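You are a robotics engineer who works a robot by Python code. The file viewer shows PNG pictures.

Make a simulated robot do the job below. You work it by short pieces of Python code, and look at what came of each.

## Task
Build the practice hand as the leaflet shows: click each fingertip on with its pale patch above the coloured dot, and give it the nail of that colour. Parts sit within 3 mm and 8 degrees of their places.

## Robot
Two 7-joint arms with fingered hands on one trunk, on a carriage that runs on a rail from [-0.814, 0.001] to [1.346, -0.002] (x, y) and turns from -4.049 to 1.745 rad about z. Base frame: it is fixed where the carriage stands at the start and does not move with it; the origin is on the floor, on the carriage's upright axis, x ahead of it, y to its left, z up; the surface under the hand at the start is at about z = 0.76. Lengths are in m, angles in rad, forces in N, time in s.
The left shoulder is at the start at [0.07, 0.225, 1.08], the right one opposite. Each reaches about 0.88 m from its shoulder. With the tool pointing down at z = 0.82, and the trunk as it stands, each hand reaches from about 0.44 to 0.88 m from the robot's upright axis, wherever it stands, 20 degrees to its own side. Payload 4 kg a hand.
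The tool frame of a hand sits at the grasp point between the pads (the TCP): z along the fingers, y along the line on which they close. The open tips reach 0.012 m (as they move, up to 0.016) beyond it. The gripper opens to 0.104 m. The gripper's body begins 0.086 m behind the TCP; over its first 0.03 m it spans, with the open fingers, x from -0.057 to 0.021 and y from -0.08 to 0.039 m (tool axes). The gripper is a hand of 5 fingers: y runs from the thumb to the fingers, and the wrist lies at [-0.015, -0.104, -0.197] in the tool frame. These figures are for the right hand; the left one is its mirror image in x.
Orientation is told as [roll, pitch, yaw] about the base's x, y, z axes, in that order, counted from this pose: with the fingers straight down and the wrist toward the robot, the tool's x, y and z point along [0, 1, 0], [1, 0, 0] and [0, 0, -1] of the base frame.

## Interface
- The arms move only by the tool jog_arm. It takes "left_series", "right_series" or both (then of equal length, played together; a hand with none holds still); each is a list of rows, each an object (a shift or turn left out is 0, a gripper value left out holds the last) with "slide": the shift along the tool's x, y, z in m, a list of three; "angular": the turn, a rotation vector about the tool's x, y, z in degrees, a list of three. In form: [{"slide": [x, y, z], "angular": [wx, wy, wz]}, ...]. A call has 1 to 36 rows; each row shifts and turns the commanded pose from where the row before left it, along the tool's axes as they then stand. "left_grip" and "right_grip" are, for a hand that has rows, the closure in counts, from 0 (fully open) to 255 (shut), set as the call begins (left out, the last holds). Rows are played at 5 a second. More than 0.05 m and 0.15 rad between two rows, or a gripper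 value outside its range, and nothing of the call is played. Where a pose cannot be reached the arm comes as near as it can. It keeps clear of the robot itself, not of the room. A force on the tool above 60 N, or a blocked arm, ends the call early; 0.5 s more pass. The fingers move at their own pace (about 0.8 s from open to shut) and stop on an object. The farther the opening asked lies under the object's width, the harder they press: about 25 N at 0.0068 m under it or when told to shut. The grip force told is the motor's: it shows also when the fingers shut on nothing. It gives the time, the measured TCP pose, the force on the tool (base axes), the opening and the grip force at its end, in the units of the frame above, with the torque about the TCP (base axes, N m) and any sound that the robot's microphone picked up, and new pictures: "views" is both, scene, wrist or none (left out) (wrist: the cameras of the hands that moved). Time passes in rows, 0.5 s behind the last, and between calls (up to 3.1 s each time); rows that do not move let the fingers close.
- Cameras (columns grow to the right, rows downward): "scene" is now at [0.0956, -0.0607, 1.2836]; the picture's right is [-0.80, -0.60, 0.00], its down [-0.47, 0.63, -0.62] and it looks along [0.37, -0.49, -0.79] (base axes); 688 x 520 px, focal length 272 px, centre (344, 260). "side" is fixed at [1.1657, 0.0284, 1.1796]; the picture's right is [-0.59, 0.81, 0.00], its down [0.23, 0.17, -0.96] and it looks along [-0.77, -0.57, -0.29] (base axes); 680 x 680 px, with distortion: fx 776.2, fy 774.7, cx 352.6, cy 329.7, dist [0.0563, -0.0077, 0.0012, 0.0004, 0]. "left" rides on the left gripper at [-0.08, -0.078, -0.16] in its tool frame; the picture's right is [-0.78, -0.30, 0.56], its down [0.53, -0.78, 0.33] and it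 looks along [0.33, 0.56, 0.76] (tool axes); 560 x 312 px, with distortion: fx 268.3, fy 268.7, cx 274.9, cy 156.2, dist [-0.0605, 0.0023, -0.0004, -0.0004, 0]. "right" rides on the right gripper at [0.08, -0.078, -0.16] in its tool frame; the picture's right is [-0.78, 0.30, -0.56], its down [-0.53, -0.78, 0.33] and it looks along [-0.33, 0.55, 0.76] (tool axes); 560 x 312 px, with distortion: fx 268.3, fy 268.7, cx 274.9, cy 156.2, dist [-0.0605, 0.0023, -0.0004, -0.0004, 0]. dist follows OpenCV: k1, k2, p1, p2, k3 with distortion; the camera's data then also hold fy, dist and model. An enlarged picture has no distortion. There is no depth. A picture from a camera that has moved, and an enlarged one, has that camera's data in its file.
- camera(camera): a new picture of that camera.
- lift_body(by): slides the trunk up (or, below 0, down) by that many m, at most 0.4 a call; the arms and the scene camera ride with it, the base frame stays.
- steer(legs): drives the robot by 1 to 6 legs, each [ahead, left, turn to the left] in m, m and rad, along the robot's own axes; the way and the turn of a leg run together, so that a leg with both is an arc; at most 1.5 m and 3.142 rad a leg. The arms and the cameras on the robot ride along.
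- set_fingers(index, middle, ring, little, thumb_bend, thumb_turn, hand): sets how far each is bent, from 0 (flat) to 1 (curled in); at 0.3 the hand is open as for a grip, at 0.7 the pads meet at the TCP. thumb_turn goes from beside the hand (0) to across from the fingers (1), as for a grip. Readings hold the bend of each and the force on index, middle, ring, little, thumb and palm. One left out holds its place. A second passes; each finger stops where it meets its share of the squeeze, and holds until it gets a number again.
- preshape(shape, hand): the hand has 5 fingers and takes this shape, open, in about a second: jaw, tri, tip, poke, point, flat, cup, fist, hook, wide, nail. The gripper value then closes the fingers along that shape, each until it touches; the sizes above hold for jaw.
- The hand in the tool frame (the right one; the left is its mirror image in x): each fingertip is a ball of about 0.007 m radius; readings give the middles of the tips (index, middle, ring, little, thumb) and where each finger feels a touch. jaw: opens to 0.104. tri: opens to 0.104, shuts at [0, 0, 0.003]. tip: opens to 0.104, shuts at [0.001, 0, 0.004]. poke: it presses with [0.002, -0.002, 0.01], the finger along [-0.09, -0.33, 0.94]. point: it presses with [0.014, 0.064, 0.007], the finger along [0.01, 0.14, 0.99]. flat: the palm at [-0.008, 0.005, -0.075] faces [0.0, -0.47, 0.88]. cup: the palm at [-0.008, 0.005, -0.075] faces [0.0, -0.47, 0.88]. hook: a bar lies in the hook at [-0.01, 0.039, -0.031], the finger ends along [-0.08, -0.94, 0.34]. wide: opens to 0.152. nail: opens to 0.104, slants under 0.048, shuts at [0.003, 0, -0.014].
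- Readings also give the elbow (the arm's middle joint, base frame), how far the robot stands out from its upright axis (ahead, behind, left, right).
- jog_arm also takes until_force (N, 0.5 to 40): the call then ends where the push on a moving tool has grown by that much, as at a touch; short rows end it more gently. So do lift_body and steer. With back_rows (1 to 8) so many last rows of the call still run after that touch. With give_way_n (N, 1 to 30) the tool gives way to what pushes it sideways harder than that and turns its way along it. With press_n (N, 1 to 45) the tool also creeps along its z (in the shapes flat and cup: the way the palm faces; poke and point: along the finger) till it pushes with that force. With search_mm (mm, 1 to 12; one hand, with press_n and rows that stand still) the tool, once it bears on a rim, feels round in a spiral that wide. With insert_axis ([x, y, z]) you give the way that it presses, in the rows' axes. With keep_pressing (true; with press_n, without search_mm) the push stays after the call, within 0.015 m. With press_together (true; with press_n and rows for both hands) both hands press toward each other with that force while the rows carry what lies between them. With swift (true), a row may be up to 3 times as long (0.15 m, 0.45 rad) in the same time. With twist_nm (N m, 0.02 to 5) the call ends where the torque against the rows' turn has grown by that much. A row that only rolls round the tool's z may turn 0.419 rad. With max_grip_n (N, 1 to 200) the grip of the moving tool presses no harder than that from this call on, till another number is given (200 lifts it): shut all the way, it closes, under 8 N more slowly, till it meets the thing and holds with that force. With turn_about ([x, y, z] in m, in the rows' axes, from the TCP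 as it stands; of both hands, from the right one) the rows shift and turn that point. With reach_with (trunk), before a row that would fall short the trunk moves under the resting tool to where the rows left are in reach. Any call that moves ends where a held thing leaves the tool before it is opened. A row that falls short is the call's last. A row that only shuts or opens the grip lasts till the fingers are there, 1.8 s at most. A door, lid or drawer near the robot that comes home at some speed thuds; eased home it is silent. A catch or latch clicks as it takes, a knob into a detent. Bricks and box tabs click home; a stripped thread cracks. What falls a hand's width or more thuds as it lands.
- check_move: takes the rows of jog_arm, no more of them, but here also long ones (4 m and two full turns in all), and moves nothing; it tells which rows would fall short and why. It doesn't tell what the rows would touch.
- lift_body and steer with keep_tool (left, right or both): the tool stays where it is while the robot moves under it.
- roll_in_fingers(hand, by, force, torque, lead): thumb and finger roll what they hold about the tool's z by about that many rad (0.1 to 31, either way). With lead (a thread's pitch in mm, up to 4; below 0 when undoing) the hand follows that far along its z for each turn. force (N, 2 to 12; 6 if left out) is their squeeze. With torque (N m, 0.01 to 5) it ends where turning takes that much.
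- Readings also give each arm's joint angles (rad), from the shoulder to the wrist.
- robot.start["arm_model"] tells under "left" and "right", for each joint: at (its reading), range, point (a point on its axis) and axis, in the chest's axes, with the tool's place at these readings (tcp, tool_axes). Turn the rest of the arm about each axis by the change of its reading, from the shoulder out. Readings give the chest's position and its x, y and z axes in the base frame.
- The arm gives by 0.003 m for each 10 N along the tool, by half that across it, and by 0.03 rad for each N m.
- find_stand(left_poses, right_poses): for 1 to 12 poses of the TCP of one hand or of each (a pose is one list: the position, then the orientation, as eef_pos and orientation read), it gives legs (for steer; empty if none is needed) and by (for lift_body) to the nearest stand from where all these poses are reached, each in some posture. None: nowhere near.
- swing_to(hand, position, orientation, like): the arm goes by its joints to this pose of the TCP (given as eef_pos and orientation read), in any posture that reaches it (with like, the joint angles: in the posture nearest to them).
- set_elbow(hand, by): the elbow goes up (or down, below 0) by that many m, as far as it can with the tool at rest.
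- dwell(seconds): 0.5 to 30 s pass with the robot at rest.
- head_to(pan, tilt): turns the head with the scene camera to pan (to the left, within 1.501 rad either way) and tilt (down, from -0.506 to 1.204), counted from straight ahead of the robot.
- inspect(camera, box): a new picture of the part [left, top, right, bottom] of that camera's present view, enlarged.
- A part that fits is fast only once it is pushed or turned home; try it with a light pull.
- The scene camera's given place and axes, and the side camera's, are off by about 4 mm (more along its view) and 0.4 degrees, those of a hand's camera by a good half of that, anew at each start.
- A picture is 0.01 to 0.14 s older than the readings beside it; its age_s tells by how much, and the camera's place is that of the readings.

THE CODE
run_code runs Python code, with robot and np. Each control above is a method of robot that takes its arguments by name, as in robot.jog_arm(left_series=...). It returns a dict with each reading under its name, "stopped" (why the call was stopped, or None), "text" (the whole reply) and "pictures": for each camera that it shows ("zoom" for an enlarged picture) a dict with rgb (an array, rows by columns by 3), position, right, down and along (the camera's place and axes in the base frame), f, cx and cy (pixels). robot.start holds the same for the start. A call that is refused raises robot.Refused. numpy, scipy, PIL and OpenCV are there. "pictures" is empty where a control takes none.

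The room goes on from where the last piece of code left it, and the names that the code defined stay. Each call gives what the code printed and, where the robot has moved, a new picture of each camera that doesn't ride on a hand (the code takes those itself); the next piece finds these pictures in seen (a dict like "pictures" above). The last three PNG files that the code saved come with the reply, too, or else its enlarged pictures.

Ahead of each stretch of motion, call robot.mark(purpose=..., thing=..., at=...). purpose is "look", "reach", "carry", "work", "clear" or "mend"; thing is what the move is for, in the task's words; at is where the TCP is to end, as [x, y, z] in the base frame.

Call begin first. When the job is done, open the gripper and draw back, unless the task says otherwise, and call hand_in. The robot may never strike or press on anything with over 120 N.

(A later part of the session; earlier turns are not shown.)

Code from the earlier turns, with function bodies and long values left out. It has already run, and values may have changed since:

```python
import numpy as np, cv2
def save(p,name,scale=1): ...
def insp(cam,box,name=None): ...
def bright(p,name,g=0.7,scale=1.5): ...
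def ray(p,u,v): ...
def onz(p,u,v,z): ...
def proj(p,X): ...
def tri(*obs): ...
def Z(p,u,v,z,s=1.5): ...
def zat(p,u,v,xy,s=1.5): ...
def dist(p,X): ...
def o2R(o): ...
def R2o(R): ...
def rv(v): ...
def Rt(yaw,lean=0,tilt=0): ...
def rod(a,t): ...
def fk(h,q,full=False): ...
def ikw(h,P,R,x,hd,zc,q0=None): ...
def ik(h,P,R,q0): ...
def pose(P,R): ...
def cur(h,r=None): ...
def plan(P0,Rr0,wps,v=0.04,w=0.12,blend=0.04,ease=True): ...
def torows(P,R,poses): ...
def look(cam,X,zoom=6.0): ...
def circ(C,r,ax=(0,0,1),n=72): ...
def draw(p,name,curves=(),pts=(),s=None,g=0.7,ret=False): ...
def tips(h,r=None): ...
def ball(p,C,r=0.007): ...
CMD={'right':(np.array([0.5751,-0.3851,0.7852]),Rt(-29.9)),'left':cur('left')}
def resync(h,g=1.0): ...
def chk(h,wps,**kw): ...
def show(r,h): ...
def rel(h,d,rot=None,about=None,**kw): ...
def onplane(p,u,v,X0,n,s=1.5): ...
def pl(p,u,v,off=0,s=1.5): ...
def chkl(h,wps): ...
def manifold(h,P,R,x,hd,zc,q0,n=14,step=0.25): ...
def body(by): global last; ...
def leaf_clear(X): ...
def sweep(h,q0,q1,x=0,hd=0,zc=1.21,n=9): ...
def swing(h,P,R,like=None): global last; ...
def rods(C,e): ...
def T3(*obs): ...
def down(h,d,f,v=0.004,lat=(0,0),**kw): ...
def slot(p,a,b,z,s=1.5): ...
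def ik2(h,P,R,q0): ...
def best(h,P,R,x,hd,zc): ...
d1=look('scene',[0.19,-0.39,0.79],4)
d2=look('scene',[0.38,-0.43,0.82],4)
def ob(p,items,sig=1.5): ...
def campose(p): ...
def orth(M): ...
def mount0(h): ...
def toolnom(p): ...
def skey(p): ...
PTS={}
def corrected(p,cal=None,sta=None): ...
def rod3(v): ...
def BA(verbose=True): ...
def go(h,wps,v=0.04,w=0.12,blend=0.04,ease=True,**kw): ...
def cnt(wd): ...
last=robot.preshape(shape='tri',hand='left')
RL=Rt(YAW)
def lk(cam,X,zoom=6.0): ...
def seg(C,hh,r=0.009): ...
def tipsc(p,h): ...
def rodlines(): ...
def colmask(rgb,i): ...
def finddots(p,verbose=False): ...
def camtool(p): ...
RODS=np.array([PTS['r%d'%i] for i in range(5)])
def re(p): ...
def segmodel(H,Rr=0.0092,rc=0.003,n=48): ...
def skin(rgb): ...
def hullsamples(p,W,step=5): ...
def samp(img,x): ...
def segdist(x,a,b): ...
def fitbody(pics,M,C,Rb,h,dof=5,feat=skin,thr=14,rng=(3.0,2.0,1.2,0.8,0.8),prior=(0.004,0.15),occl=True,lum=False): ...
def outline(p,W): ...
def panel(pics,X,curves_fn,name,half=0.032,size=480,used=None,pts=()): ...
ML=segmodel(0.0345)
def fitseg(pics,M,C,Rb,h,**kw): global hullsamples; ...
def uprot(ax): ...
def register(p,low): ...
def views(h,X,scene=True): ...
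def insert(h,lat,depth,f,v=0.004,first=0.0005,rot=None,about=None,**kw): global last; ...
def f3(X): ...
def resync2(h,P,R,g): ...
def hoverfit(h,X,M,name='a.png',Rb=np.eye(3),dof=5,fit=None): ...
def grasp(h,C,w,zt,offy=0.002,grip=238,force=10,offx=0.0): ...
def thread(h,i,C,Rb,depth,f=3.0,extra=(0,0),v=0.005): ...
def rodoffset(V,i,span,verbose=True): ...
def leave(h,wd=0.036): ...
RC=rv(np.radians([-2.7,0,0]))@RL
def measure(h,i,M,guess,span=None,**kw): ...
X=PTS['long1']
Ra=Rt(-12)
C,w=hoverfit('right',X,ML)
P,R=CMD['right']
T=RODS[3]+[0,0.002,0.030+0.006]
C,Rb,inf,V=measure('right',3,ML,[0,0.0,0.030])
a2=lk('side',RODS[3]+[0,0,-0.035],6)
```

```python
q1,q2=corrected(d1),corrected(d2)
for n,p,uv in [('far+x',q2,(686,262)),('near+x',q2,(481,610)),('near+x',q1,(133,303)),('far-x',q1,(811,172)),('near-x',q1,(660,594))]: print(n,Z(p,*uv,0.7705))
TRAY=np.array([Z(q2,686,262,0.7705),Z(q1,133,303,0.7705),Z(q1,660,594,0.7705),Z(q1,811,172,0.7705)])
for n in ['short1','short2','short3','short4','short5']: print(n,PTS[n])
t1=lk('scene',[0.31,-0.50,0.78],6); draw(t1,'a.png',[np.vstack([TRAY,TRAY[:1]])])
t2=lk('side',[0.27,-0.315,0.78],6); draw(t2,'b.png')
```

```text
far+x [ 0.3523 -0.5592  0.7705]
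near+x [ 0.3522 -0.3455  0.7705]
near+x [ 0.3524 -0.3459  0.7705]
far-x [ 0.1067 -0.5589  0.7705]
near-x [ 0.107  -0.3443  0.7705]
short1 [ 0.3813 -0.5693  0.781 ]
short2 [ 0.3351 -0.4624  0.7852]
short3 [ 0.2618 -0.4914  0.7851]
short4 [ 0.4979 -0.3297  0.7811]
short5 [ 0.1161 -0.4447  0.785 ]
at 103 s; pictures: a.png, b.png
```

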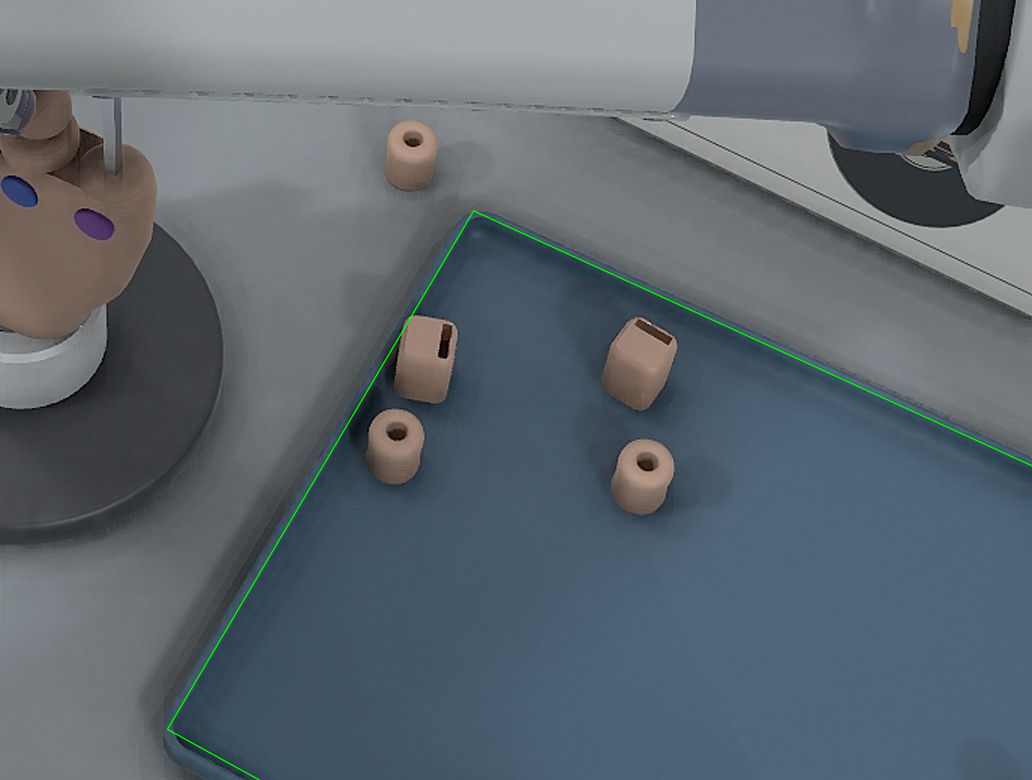

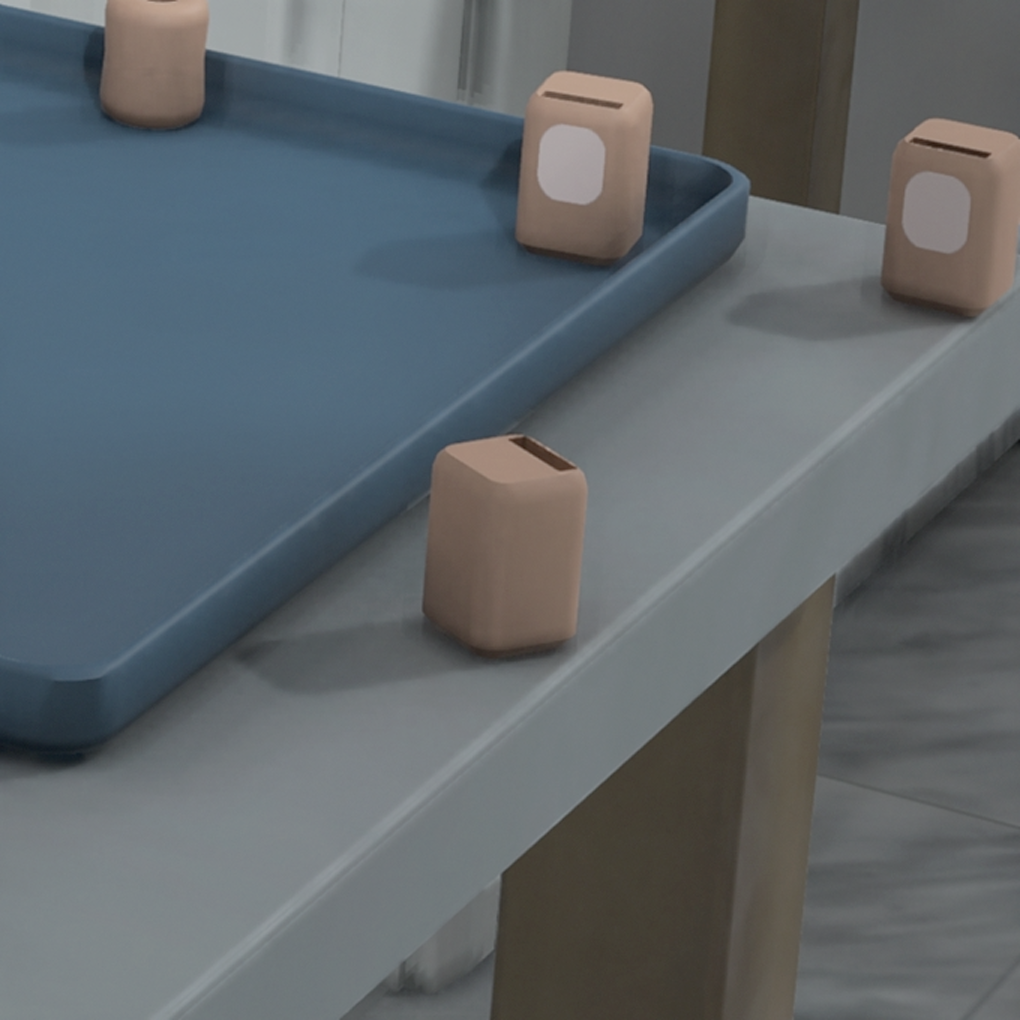

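```python
robot.mark(purpose='clear',thing='long finger segment',at=[0.445,-0.435,1.01])
leave('right',0.031)
X=PTS['short1']; Ra=Rt(-30)
robot.mark(purpose='reach',thing='short finger segment',at=f3(X-[0,0,0.002]))
P,R=CMD['right']
go('right',[(np.r_[P[:2],1.015],R),(np.array([0.385,-0.53,1.02]),Rt(-50)),(X+[-0.002,0,0.13],Ra),(X+[-0.002,0.001,0.02],Ra)],v=0.045,blend=0.025)
MS=segmodel(0.0222,0.0088)
C,w=hoverfit('right',X,MS)
```

```text
t 108.3 stop None | pos [0.3782, -0.571, 0.8002] ori [ -0.11   0.23 -30.19] F [-0.3, -0.2, -0.4] T [-0.01, -0.01, -0.02] w 0.0309 gf 0.0 ff [0.0, 0.0, 0.0, 0.1, 0.0, 0.1] elb [-0.0063, -0.4598, 1.1151] cz 1.268
   meas-cmd mm [-1.1 -2.7 -0.8] deg [ 0.02  0.26 -0.19]
  seen minus known mm [-0.3 -1.2  0. ] [91] 0.05 tool [ 0.3783 -0.5711  0.7997]
at 108 s; pictures: scene, side, a.png
```

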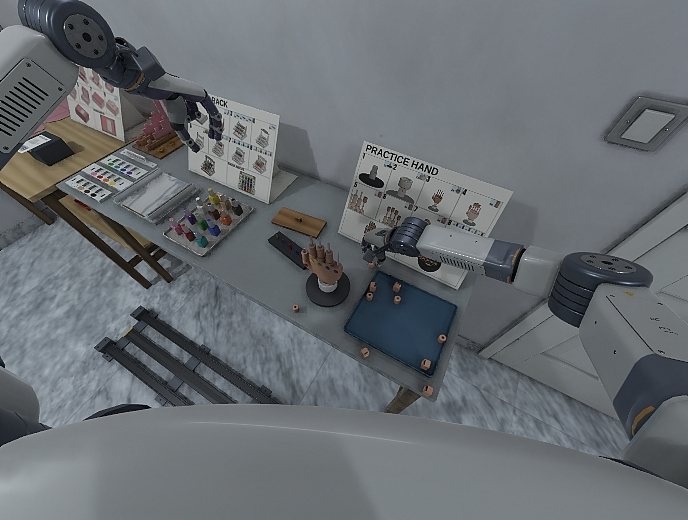

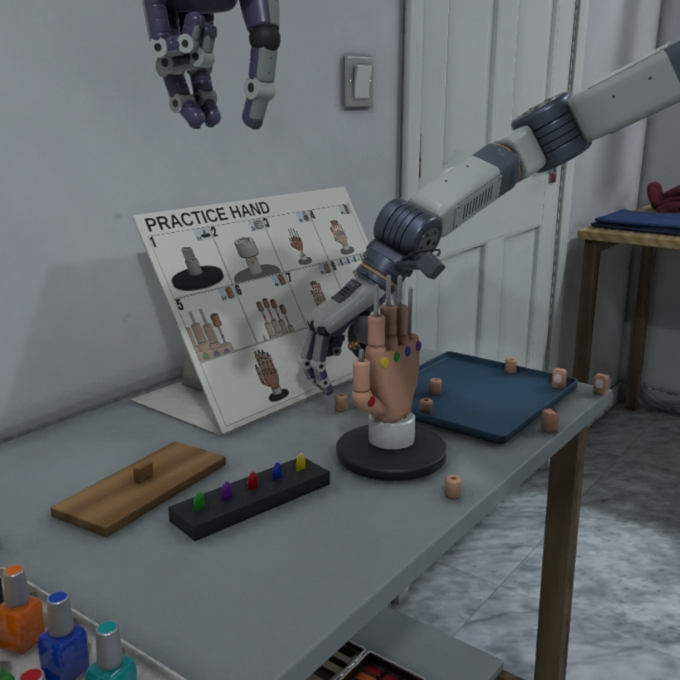

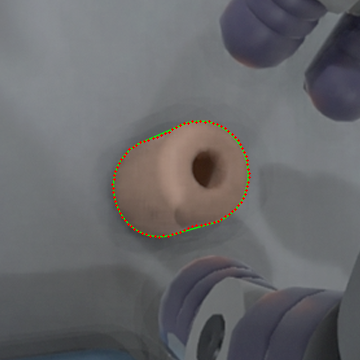

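```python
grasp('right',C,w,X[2]-0.0028,grip=241)
P,R=CMD['right']; T=RODS[4]+[0,0.001,0.0195+0.006]
robot.mark(purpose='carry',thing='short finger segment',at=f3(RODS[4]+[0,0,-0.036]))
go('right',[(P+[-0.003,0,0.14],Ra),(np.array([0.40,-0.50,1.015]),Rt(-70)),(T+[0,0,0.022],RC),(T,RC)],v=0.04,blend=0.04)
print(last['right_joint angles'])
C,Rb,inf,V=measure('right',4,MS,[0,0.0,0.019])
```

```text
t 110.5 stop None | pos [0.3786, -0.5667, 0.7793] ori [ -0.11   0.23 -30.19] F [0.38, -0.22, 0.04] T [0.0, -0.01, 0.02] w 0.0121 gf 8.8 ff [3.2, 3.6, 0.0, 0.0, 6.4, 0.0] elb [-0.001, -0.4521, 1.1061] cz 1.2687
   meas-cmd mm [-1.   1.9  0.7] deg [ 0.03  0.08 -0.02]
  touch [[0.0064, 0.0079, 0.0041], [-0.0054, 0.0096, 0.0023], None, None, [-0.0012, -0.0063, 0.0017]]
t 114.0 stop None | pos [0.4209, -0.4328, 0.9839] ori [  0.29  -2.69 -88.75] F [0.8, -0.3, -0.1] T [0.0, -0.01, -0.01] w 0.0116 gf 9.7 ff [4.1, 4.4, 0.1, 0.0, 7.5, 0.1] elb [0.1157, -0.462, 1.1886] cz 1.2687
   meas-cmd mm [-1.2  2.3 -1. ] deg [ 0.01 -0.34  0.11]
[1.337, 0.07, -1.616, 1.728, 0.702, -1.854, 1.977]
  reg right [0, 1, 2, 3] [ 0.4  0.7 -0.4 -0.3 -0.6 -1.6] res 0.21
  reg scene [0, 1, 2, 3, 4] [ 0.5  0.3 -0.5  0.6 -1.7 -2.2] res 0.25
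  foot-rod mm [-1.03  0.98  5.91] rot deg [-2.3 -0.9  0. ] [27, 51, 46] 0.07 in tool [-0.6  1.6 18.6] sd [ 0.2  0.2  0.1 16.8 16.   0. ]
   rod 4 right off mm -0.03 q 6.5
   rod 4 side off mm -0.27 q 27.0
   rod 4 scene off mm 0.09 q 8.1
  rod shift mm [-0.06 -0.25  0.  ]
at 114 s; pictures: scene, side, a.png
```

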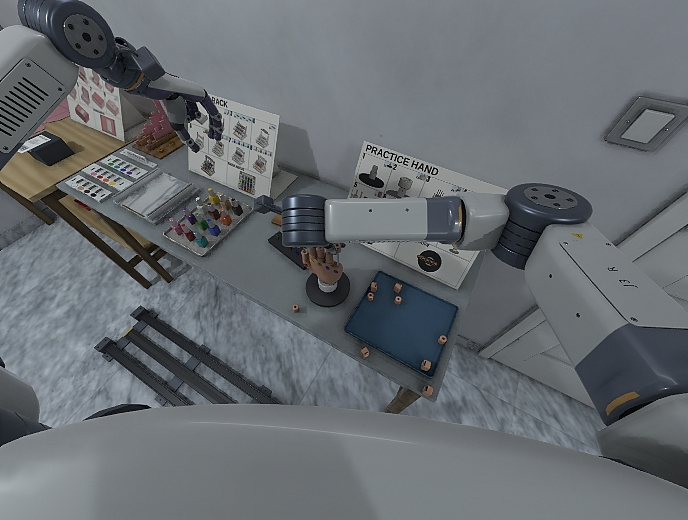

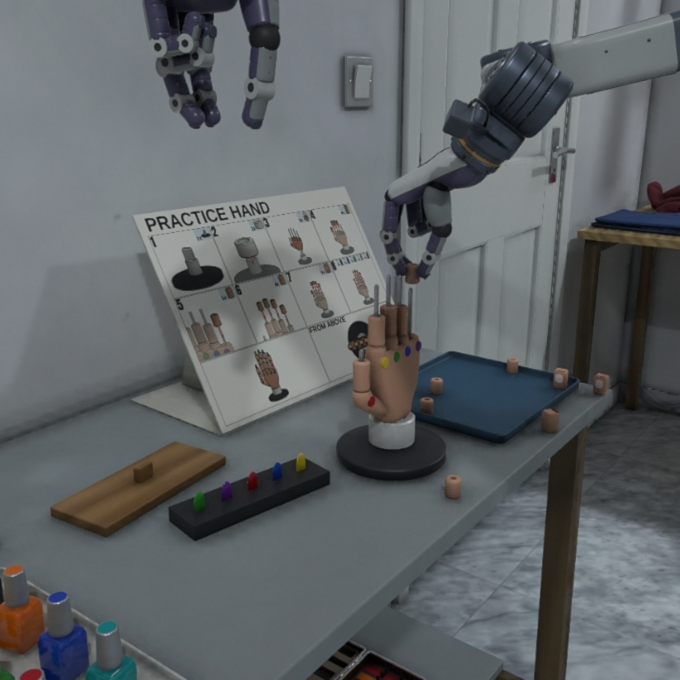

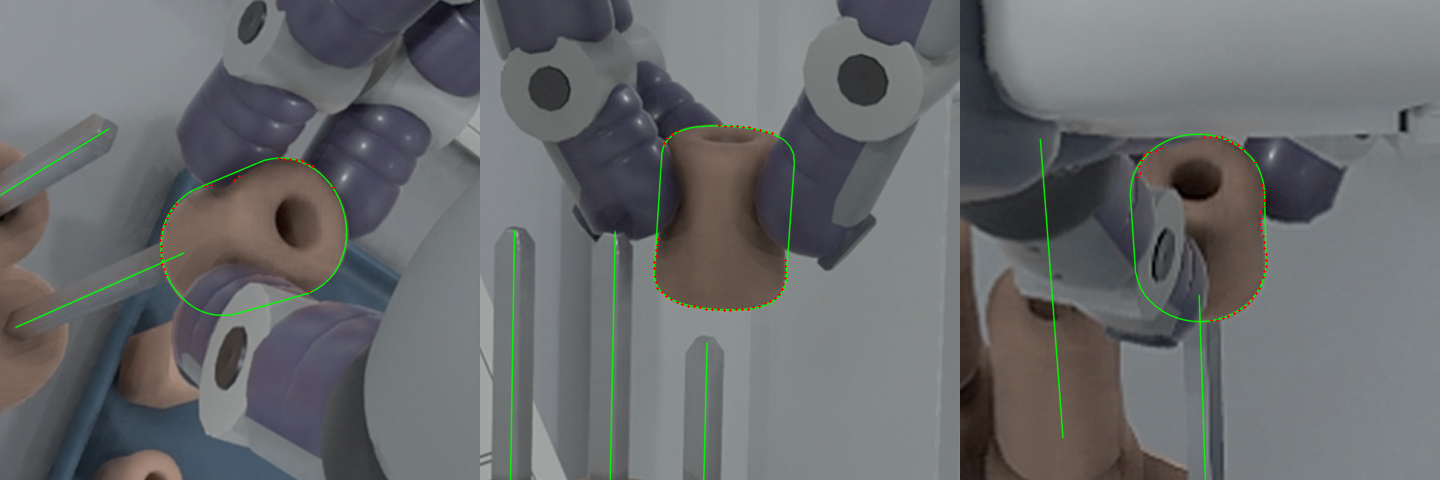

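```python
thread('right',4,C,Rb,0.053)
a2=lk('side',RODS[4]+[0,0,-0.035],6); draw(a2,'b.png',rodlines())
t1=lk('scene',[0.24,-0.45,0.78],4); draw(t1,'a.png',[np.vstack([TRAY,TRAY[:1]])],[PTS[n] for n in('short2','short3','short5','sl4a','sl4b','sl5a','sl5b','short4')])
t2=lk('side',[0.22,-0.44,0.78],4); draw(t2,'c.png',[np.vstack([TRAY,TRAY[:1]])],[PTS[n] for n in('short2','short3','short5','sl4a','sl4b','sl5a','sl5b')])
```

```text
t 117.2 stop None | pos [0.4245, -0.4358, 0.9277] ori [ -0.34  -0.17 -88.58] F [0.2, 0.0, -0.5] T [0.01, 0.01, -0.02] w 0.0117 gf 10.3 ff [4.6, 4.9, 0.1, 0.0, 7.3, 0.0] elb [0.1137, -0.4483, 1.1617] cz 1.2699
   went down 56.2 mm of 58.9
at 117 s; pictures: scene, side, b.png, a.png, c.png
```

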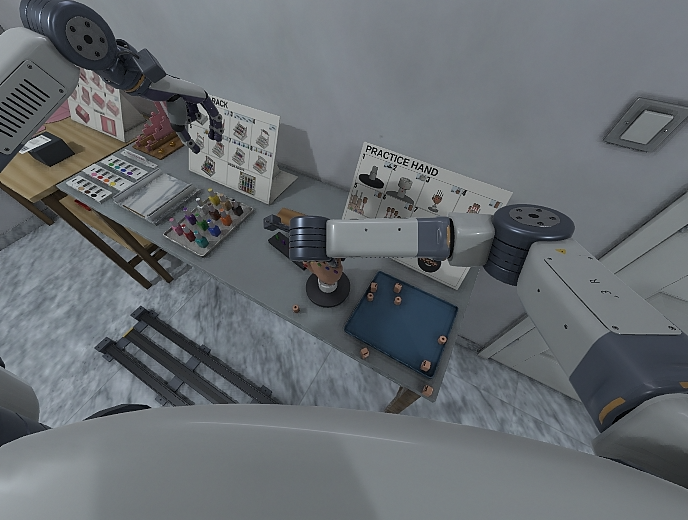

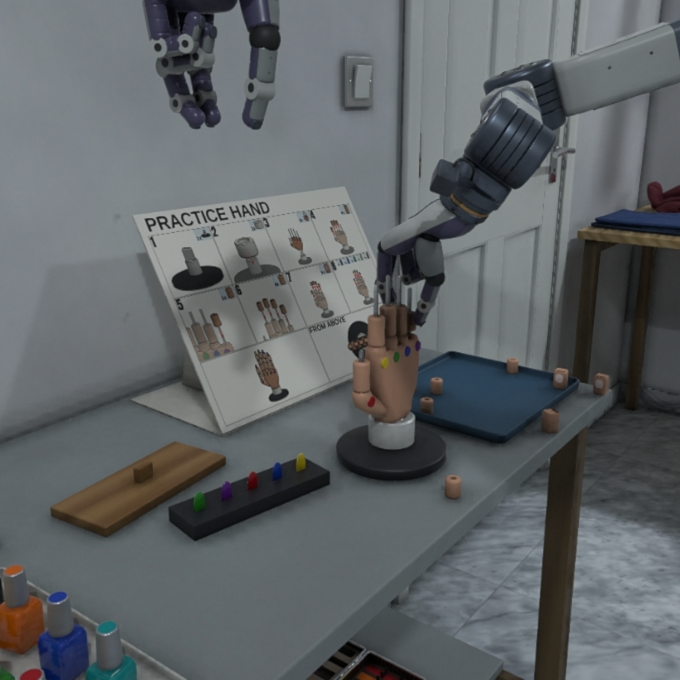

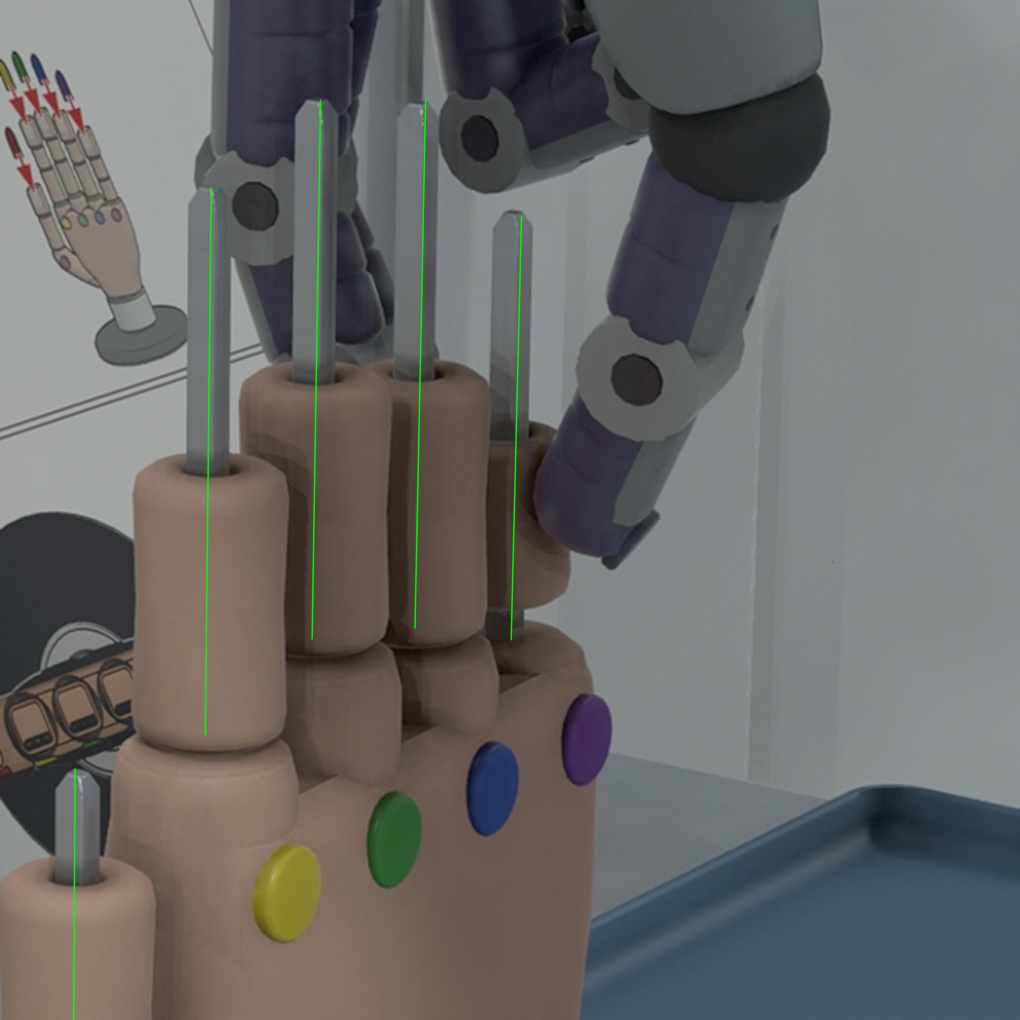

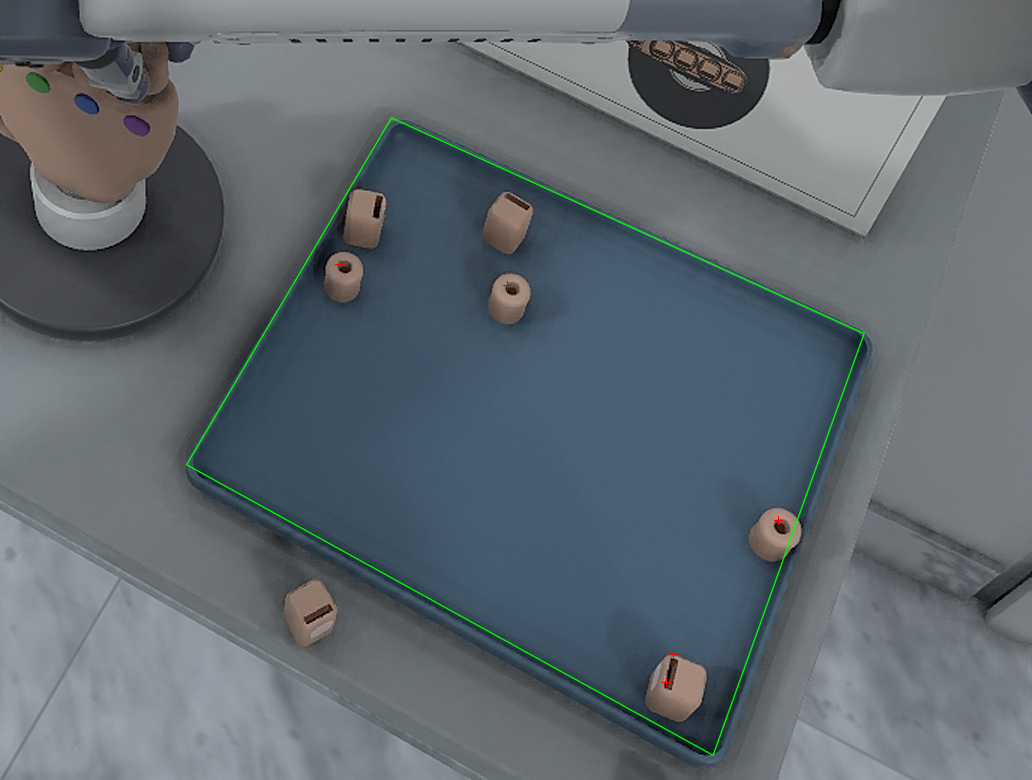

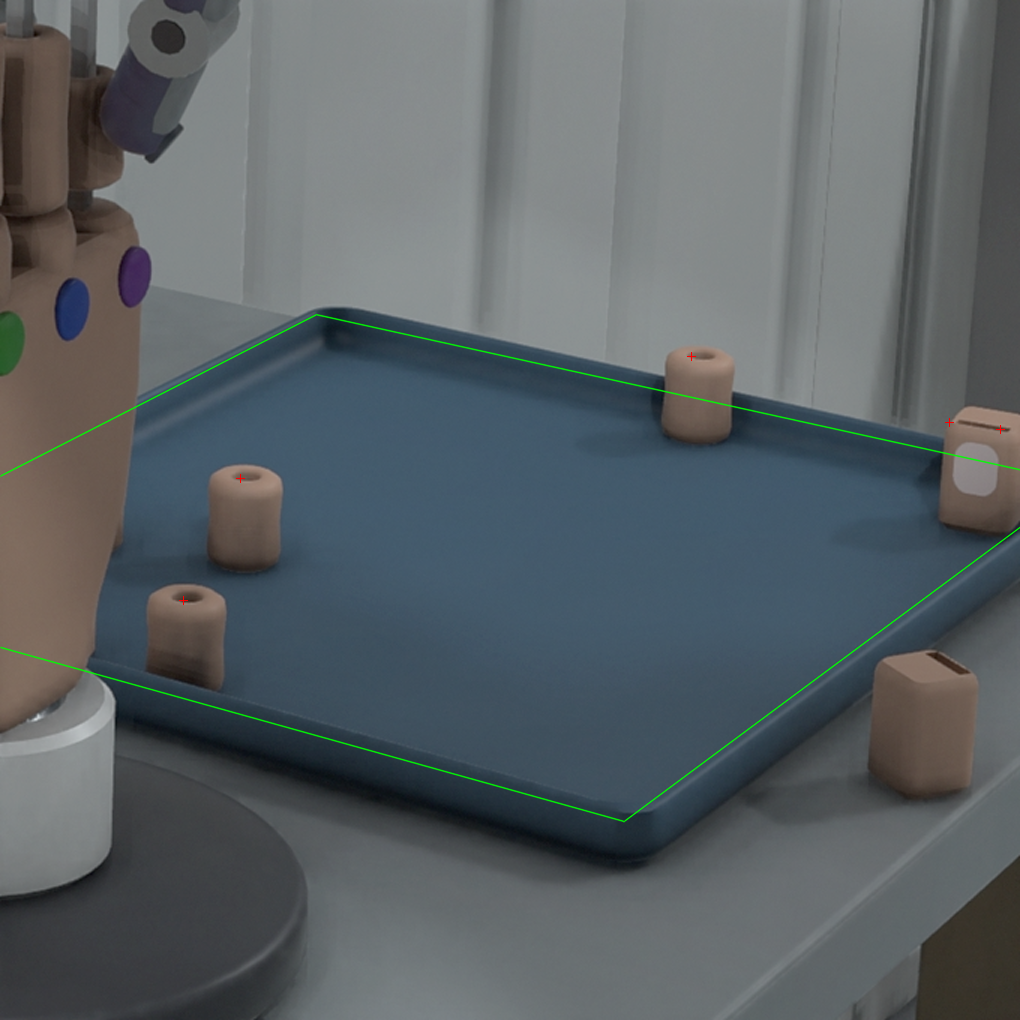

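```python
def TT(*obs): return tri(*[(p,(u+.5)/1.5,(v+.5)/1.5) for p,u,v in obs])
for n,a,b in [('short2',(345,267),(187,597)),('short3',(512,290),(246,477)),('short5',(782,527),(700,355))]:
    X,e=TT((t1,*a),(t2,*b)); print(n,X,np.round((X-PTS[n])*1000,1),np.round(e,4)); PTS[n]=np.r_[X[:2],PTS[n][2]]
robot.mark(purpose='clear',thing='short finger segment',at=[0.423,-0.435,1.0])
leave('right',0.031)
X=PTS['short3']; Ra=Rt(-5)
robot.mark(purpose='reach',thing='short finger segment',at=f3(X-[0,0,0.003]))
P,R=CMD['right']
go('right',[(np.r_[P[:2],1.0],R),(np.array([0.33,-0.46,0.99]),Rt(-60)),(X+[-0.002,0,0.09],Ra),(X+[-0.002,0.001,0.022],Ra)],v=0.045,w=0.14,blend=0.025)
C,w=hoverfit('right',X,MS)
k1=lk('side',[0.35,-0.345,0.77],6); draw(k1,'b.png')
k2=lk('scene',[0.35,-0.345,0.77],6); draw(k2,'c.png')
```

```text
short2 [ 0.3322 -0.4629  0.7847] [-2.9 -0.5 -0.5] [0.0002 0.0002]
short3 [ 0.2588 -0.491   0.7844] [-3.   0.4 -0.7] [0.0004 0.0004]
short5 [ 0.1137 -0.4429  0.7847] [-2.4  1.8 -0.2] [0.0003 0.0003]
t 122.1 stop None | pos [0.2565, -0.4897, 0.8089] ori [ 0.23  0.29 -4.93] F [0.2, 1.4, -0.6] T [-0.02, -0.01, 0.0] w 0.0331 gf 0.0 ff [0.1, 0.1, 0.0, 0.1, 0.0, 0.1] elb [-0.1102, -0.4759, 1.1934] cz 1.2681
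   meas-cmd mm [-0.3  0.3  1.8] deg [0.25 0.27 0.07]
  seen minus known mm [ 0.8 -0.4  0. ] [29] 0.04 tool [ 0.2567 -0.4903  0.8089]
at 122 s; pictures: scene, side, a.png, b.png, c.png
```

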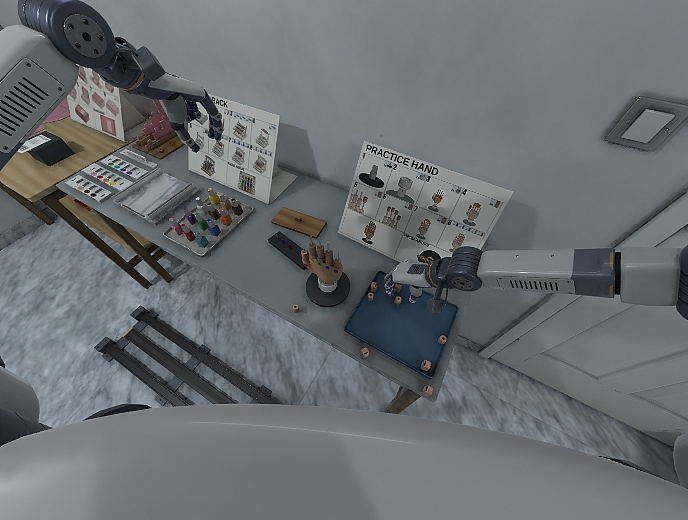

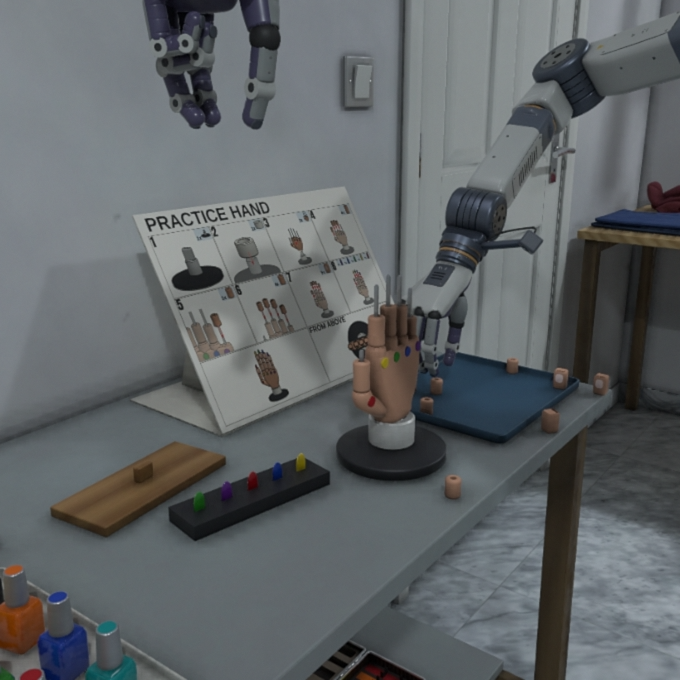

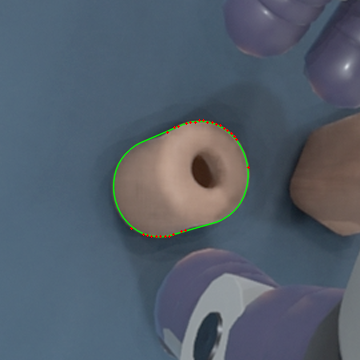

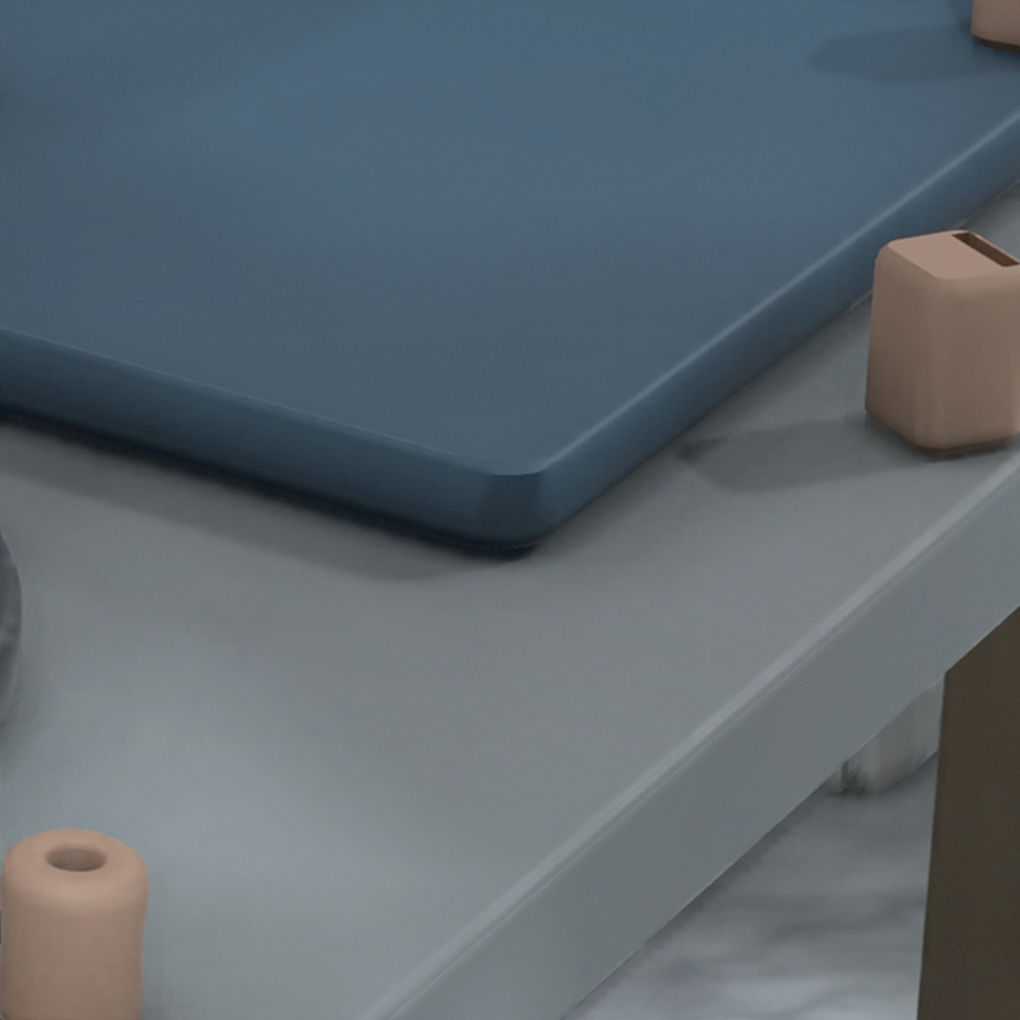

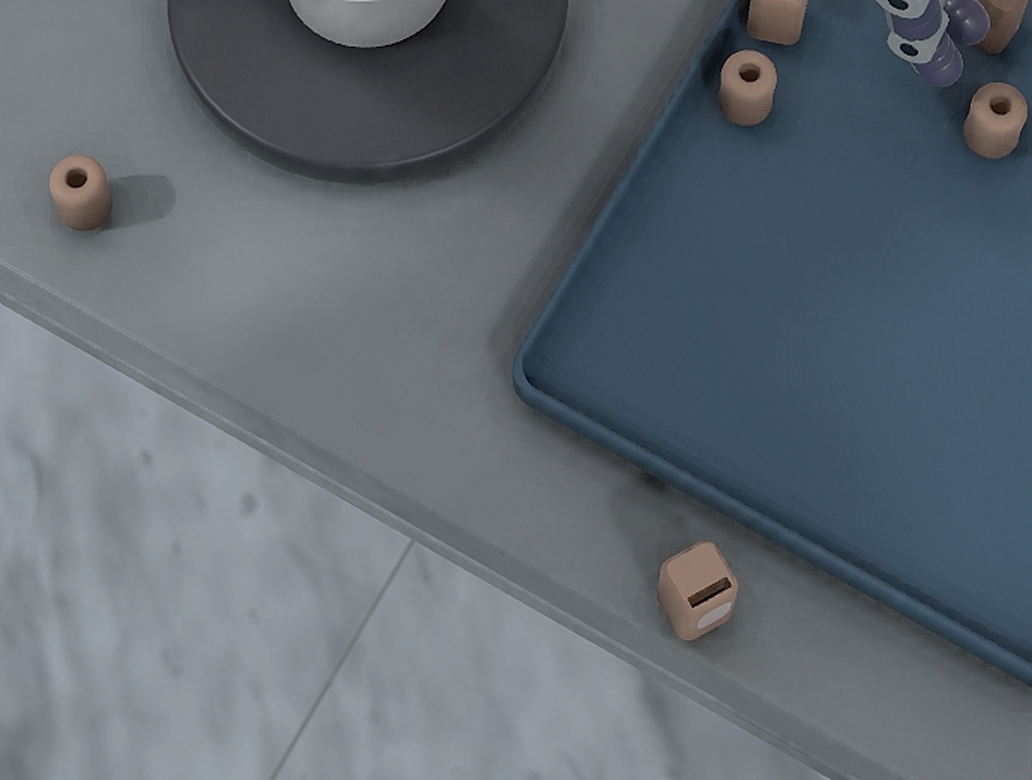

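```python
grasp('right',C,w,X[2]-0.0035,grip=241)
RC=rv(np.radians([-1.2,0,0]))@RL
def carry(h,i,below,via,R=None,gap=0.006,thing='short finger segment',zend=-0.02,v=0.045):
    R=RC if R is None else R; T=RODS[i]+[0,0.0005,below+gap]
    robot.mark(purpose='carry',thing=thing,at=f3(RODS[i]+[0,0,zend]))
    go(h,via+[(T+[0,0,0.02],R),(T,R)],v=v,w=0.14,blend=0.04)
P,R=CMD['right']
carry('right',4,0.019,[(P+[0,0,0.08],Ra),(np.array([0.36,-0.455,1.01]),Rt(-70))])
C,Rb,inf,V=measure('right',4,MS,[0,0.0,0.019])
```

```text
t 124.7 stop None | pos [0.2572, -0.4913, 0.7814] ori [ 0.11  0.29 -5.04] F [-0.21, -0.01, -0.04] T [0.02, -0.01, -0.02] w 0.0149 gf 10.2 ff [3.9, 3.9, 0.0, 0.0, 7.5, 0.0] elb [-0.0965, -0.4736, 1.1796] cz 1.2711
   meas-cmd mm [-0.4 -0.2  0.3] deg [-0.01  0.14 -0.08]
  touch [[0.0074, 0.0085, 0.0026], [-0.0056, 0.0094, 0.0037], None, None, [-0.0002, -0.0073, 0.0013]]
t 128.2 stop None | pos [0.4217, -0.4348, 0.9874] ori [ -0.06  -1.43 -89.21] F [0.0, -0.4, 0.7] T [0.06, 0.0, -0.01] w 0.0126 gf 10.2 ff [5.5, 4.1, 0.1, 0.0, 7.1, 0.0] elb [0.1156, -0.4606, 1.1933] cz 1.2714
   meas-cmd mm [-0.4  0.8  3. ] deg [-0.23  0.03 -0.36]
  reg right [1, 2] [ 0.2  0.7 -0.3  0.2 -0.1 -0.3] res 0.2
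  reg scene [0, 2, 3, 4] [ 0.5  0.4 -0.6  0.6 -1.6 -2.8] res 0.67
  foot-rod mm [-0.19 -1.15  8.58] rot deg [-0.3  1.7  0. ] [27, 51, 53] 0.1 in tool [-0.   2.  18.1] sd [ 0.2  0.2  0.1 18.5 17.4  0. ]
   rod 4 right off mm -0.56 q 4.4
   rod 4 side off mm -0.85 q 35.3
   rod 4 scene off mm 0.22 q 7.3
  rod shift mm [ 0.15 -0.78  0.  ]
at 128 s; pictures: scene, side, a.png
```

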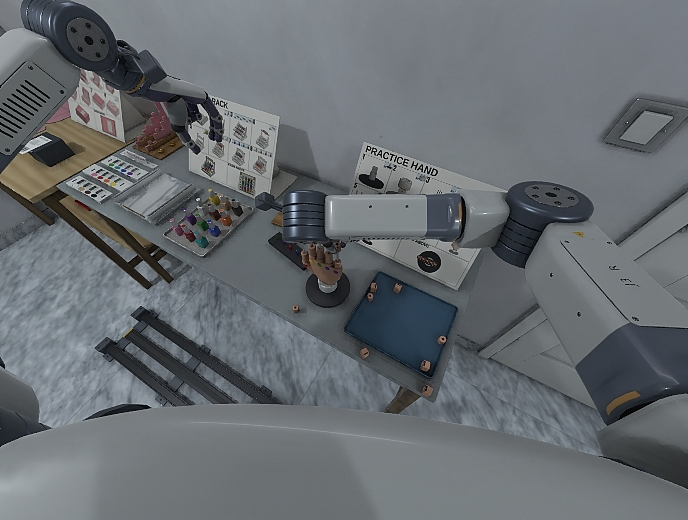

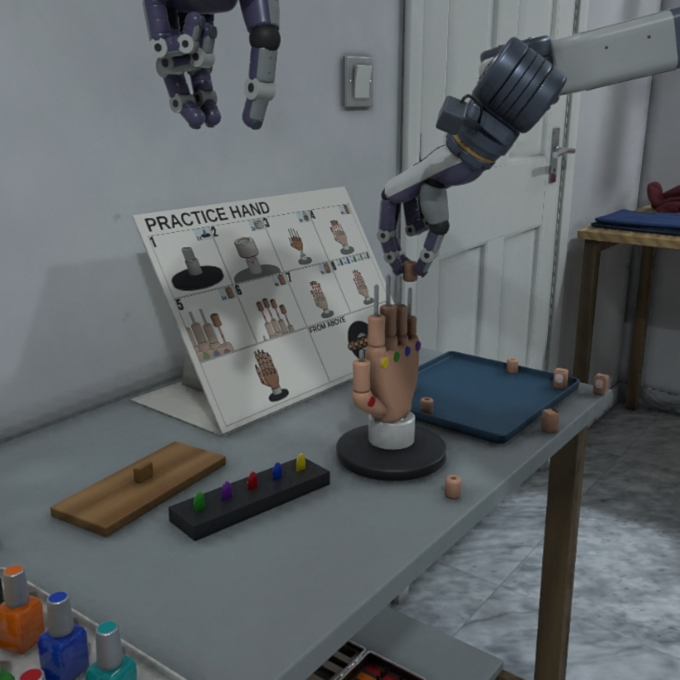

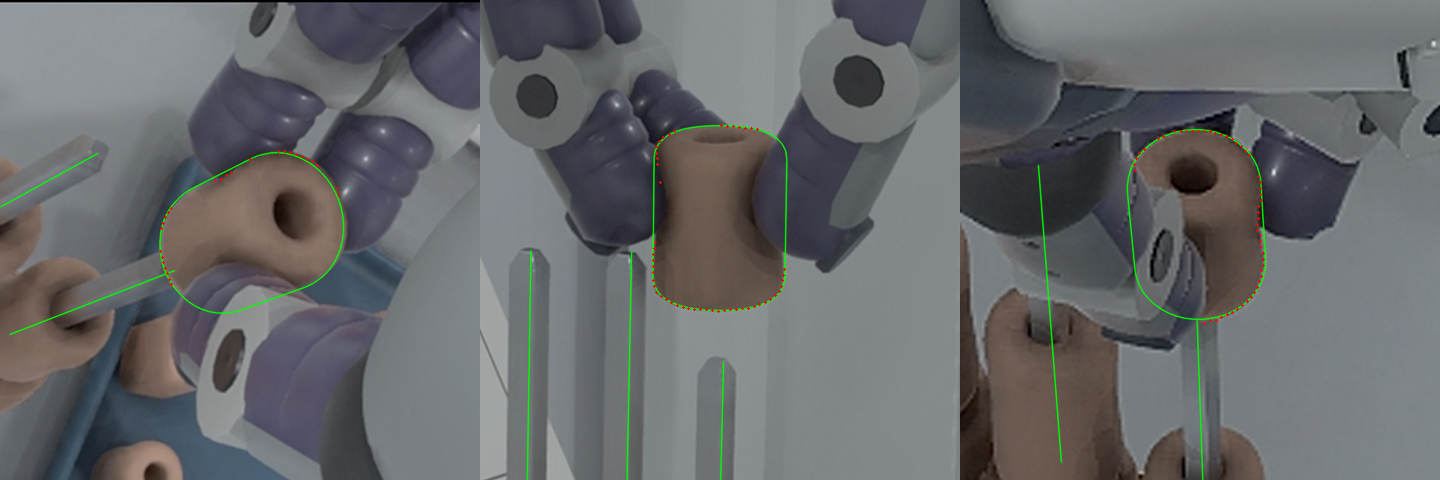

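```python
thread('right',4,C,Rb,0.032)
a2=lk('side',RODS[4]+[0,0,-0.025],6); draw(a2,'b.png',rodlines())
assert last['stopped'] is None
robot.mark(purpose='clear',thing='short finger segment',at=[0.423,-0.435,1.0])
leave('right',0.031)
X=PTS['short2']; Ra=Rt(-8)
robot.mark(purpose='reach',thing='short finger segment',at=f3(X-[0,0,0.001]))
P,R=CMD['right']
go('right',[(np.r_[P[:2],1.0],R),(np.array([0.335,-0.45,1.0]),Rt(-50)),(X+[-0.008,0,0.12],Ra),(X+[-0.002,0.001,0.022],Ra)],v=0.045,w=0.14,blend=0.025)
C,w=hoverfit('right',X,MS)
a3=lk('scene',X,6); draw(a3,'c.png',[ball(a3,t) for t in tipsc(w,'right')])
```

```text
t 130.6 stop None | pos [0.4222, -0.4351, 0.9447] ori [  1.43  -1.15 -89.09] F [-0.7, -0.3, 0.7] T [-0.04, 0.03, -0.01] w 0.0127 gf 10.0 ff [5.4, 4.2, 0.0, 0.0, 7.1, 0.0] elb [0.1069, -0.4577, 1.1764] cz 1.2675
   went down 42.7 mm of 40.6
t 135.8 stop None | pos [0.3311, -0.4609, 0.8066] ori [-0.06  0.11 -8.14] F [-0.2, -0.6, 0.5] T [-0.01, -0.05, -0.01] w 0.0325 gf 0.1 ff [0.1, 0.1, 0.0, 0.0, 0.1, 0.0] elb [-0.0527, -0.4787, 1.1621] cz 1.2697
   meas-cmd mm [ 0.9  1.  -0.6] deg [-0.04  0.12 -0.14]
  seen minus known mm [ 0.5 -0.7  0. ] [49] 0.05 tool [ 0.3314 -0.4622  0.8064]
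at 136 s; pictures: scene, side, b.png, a.png, c.png
```

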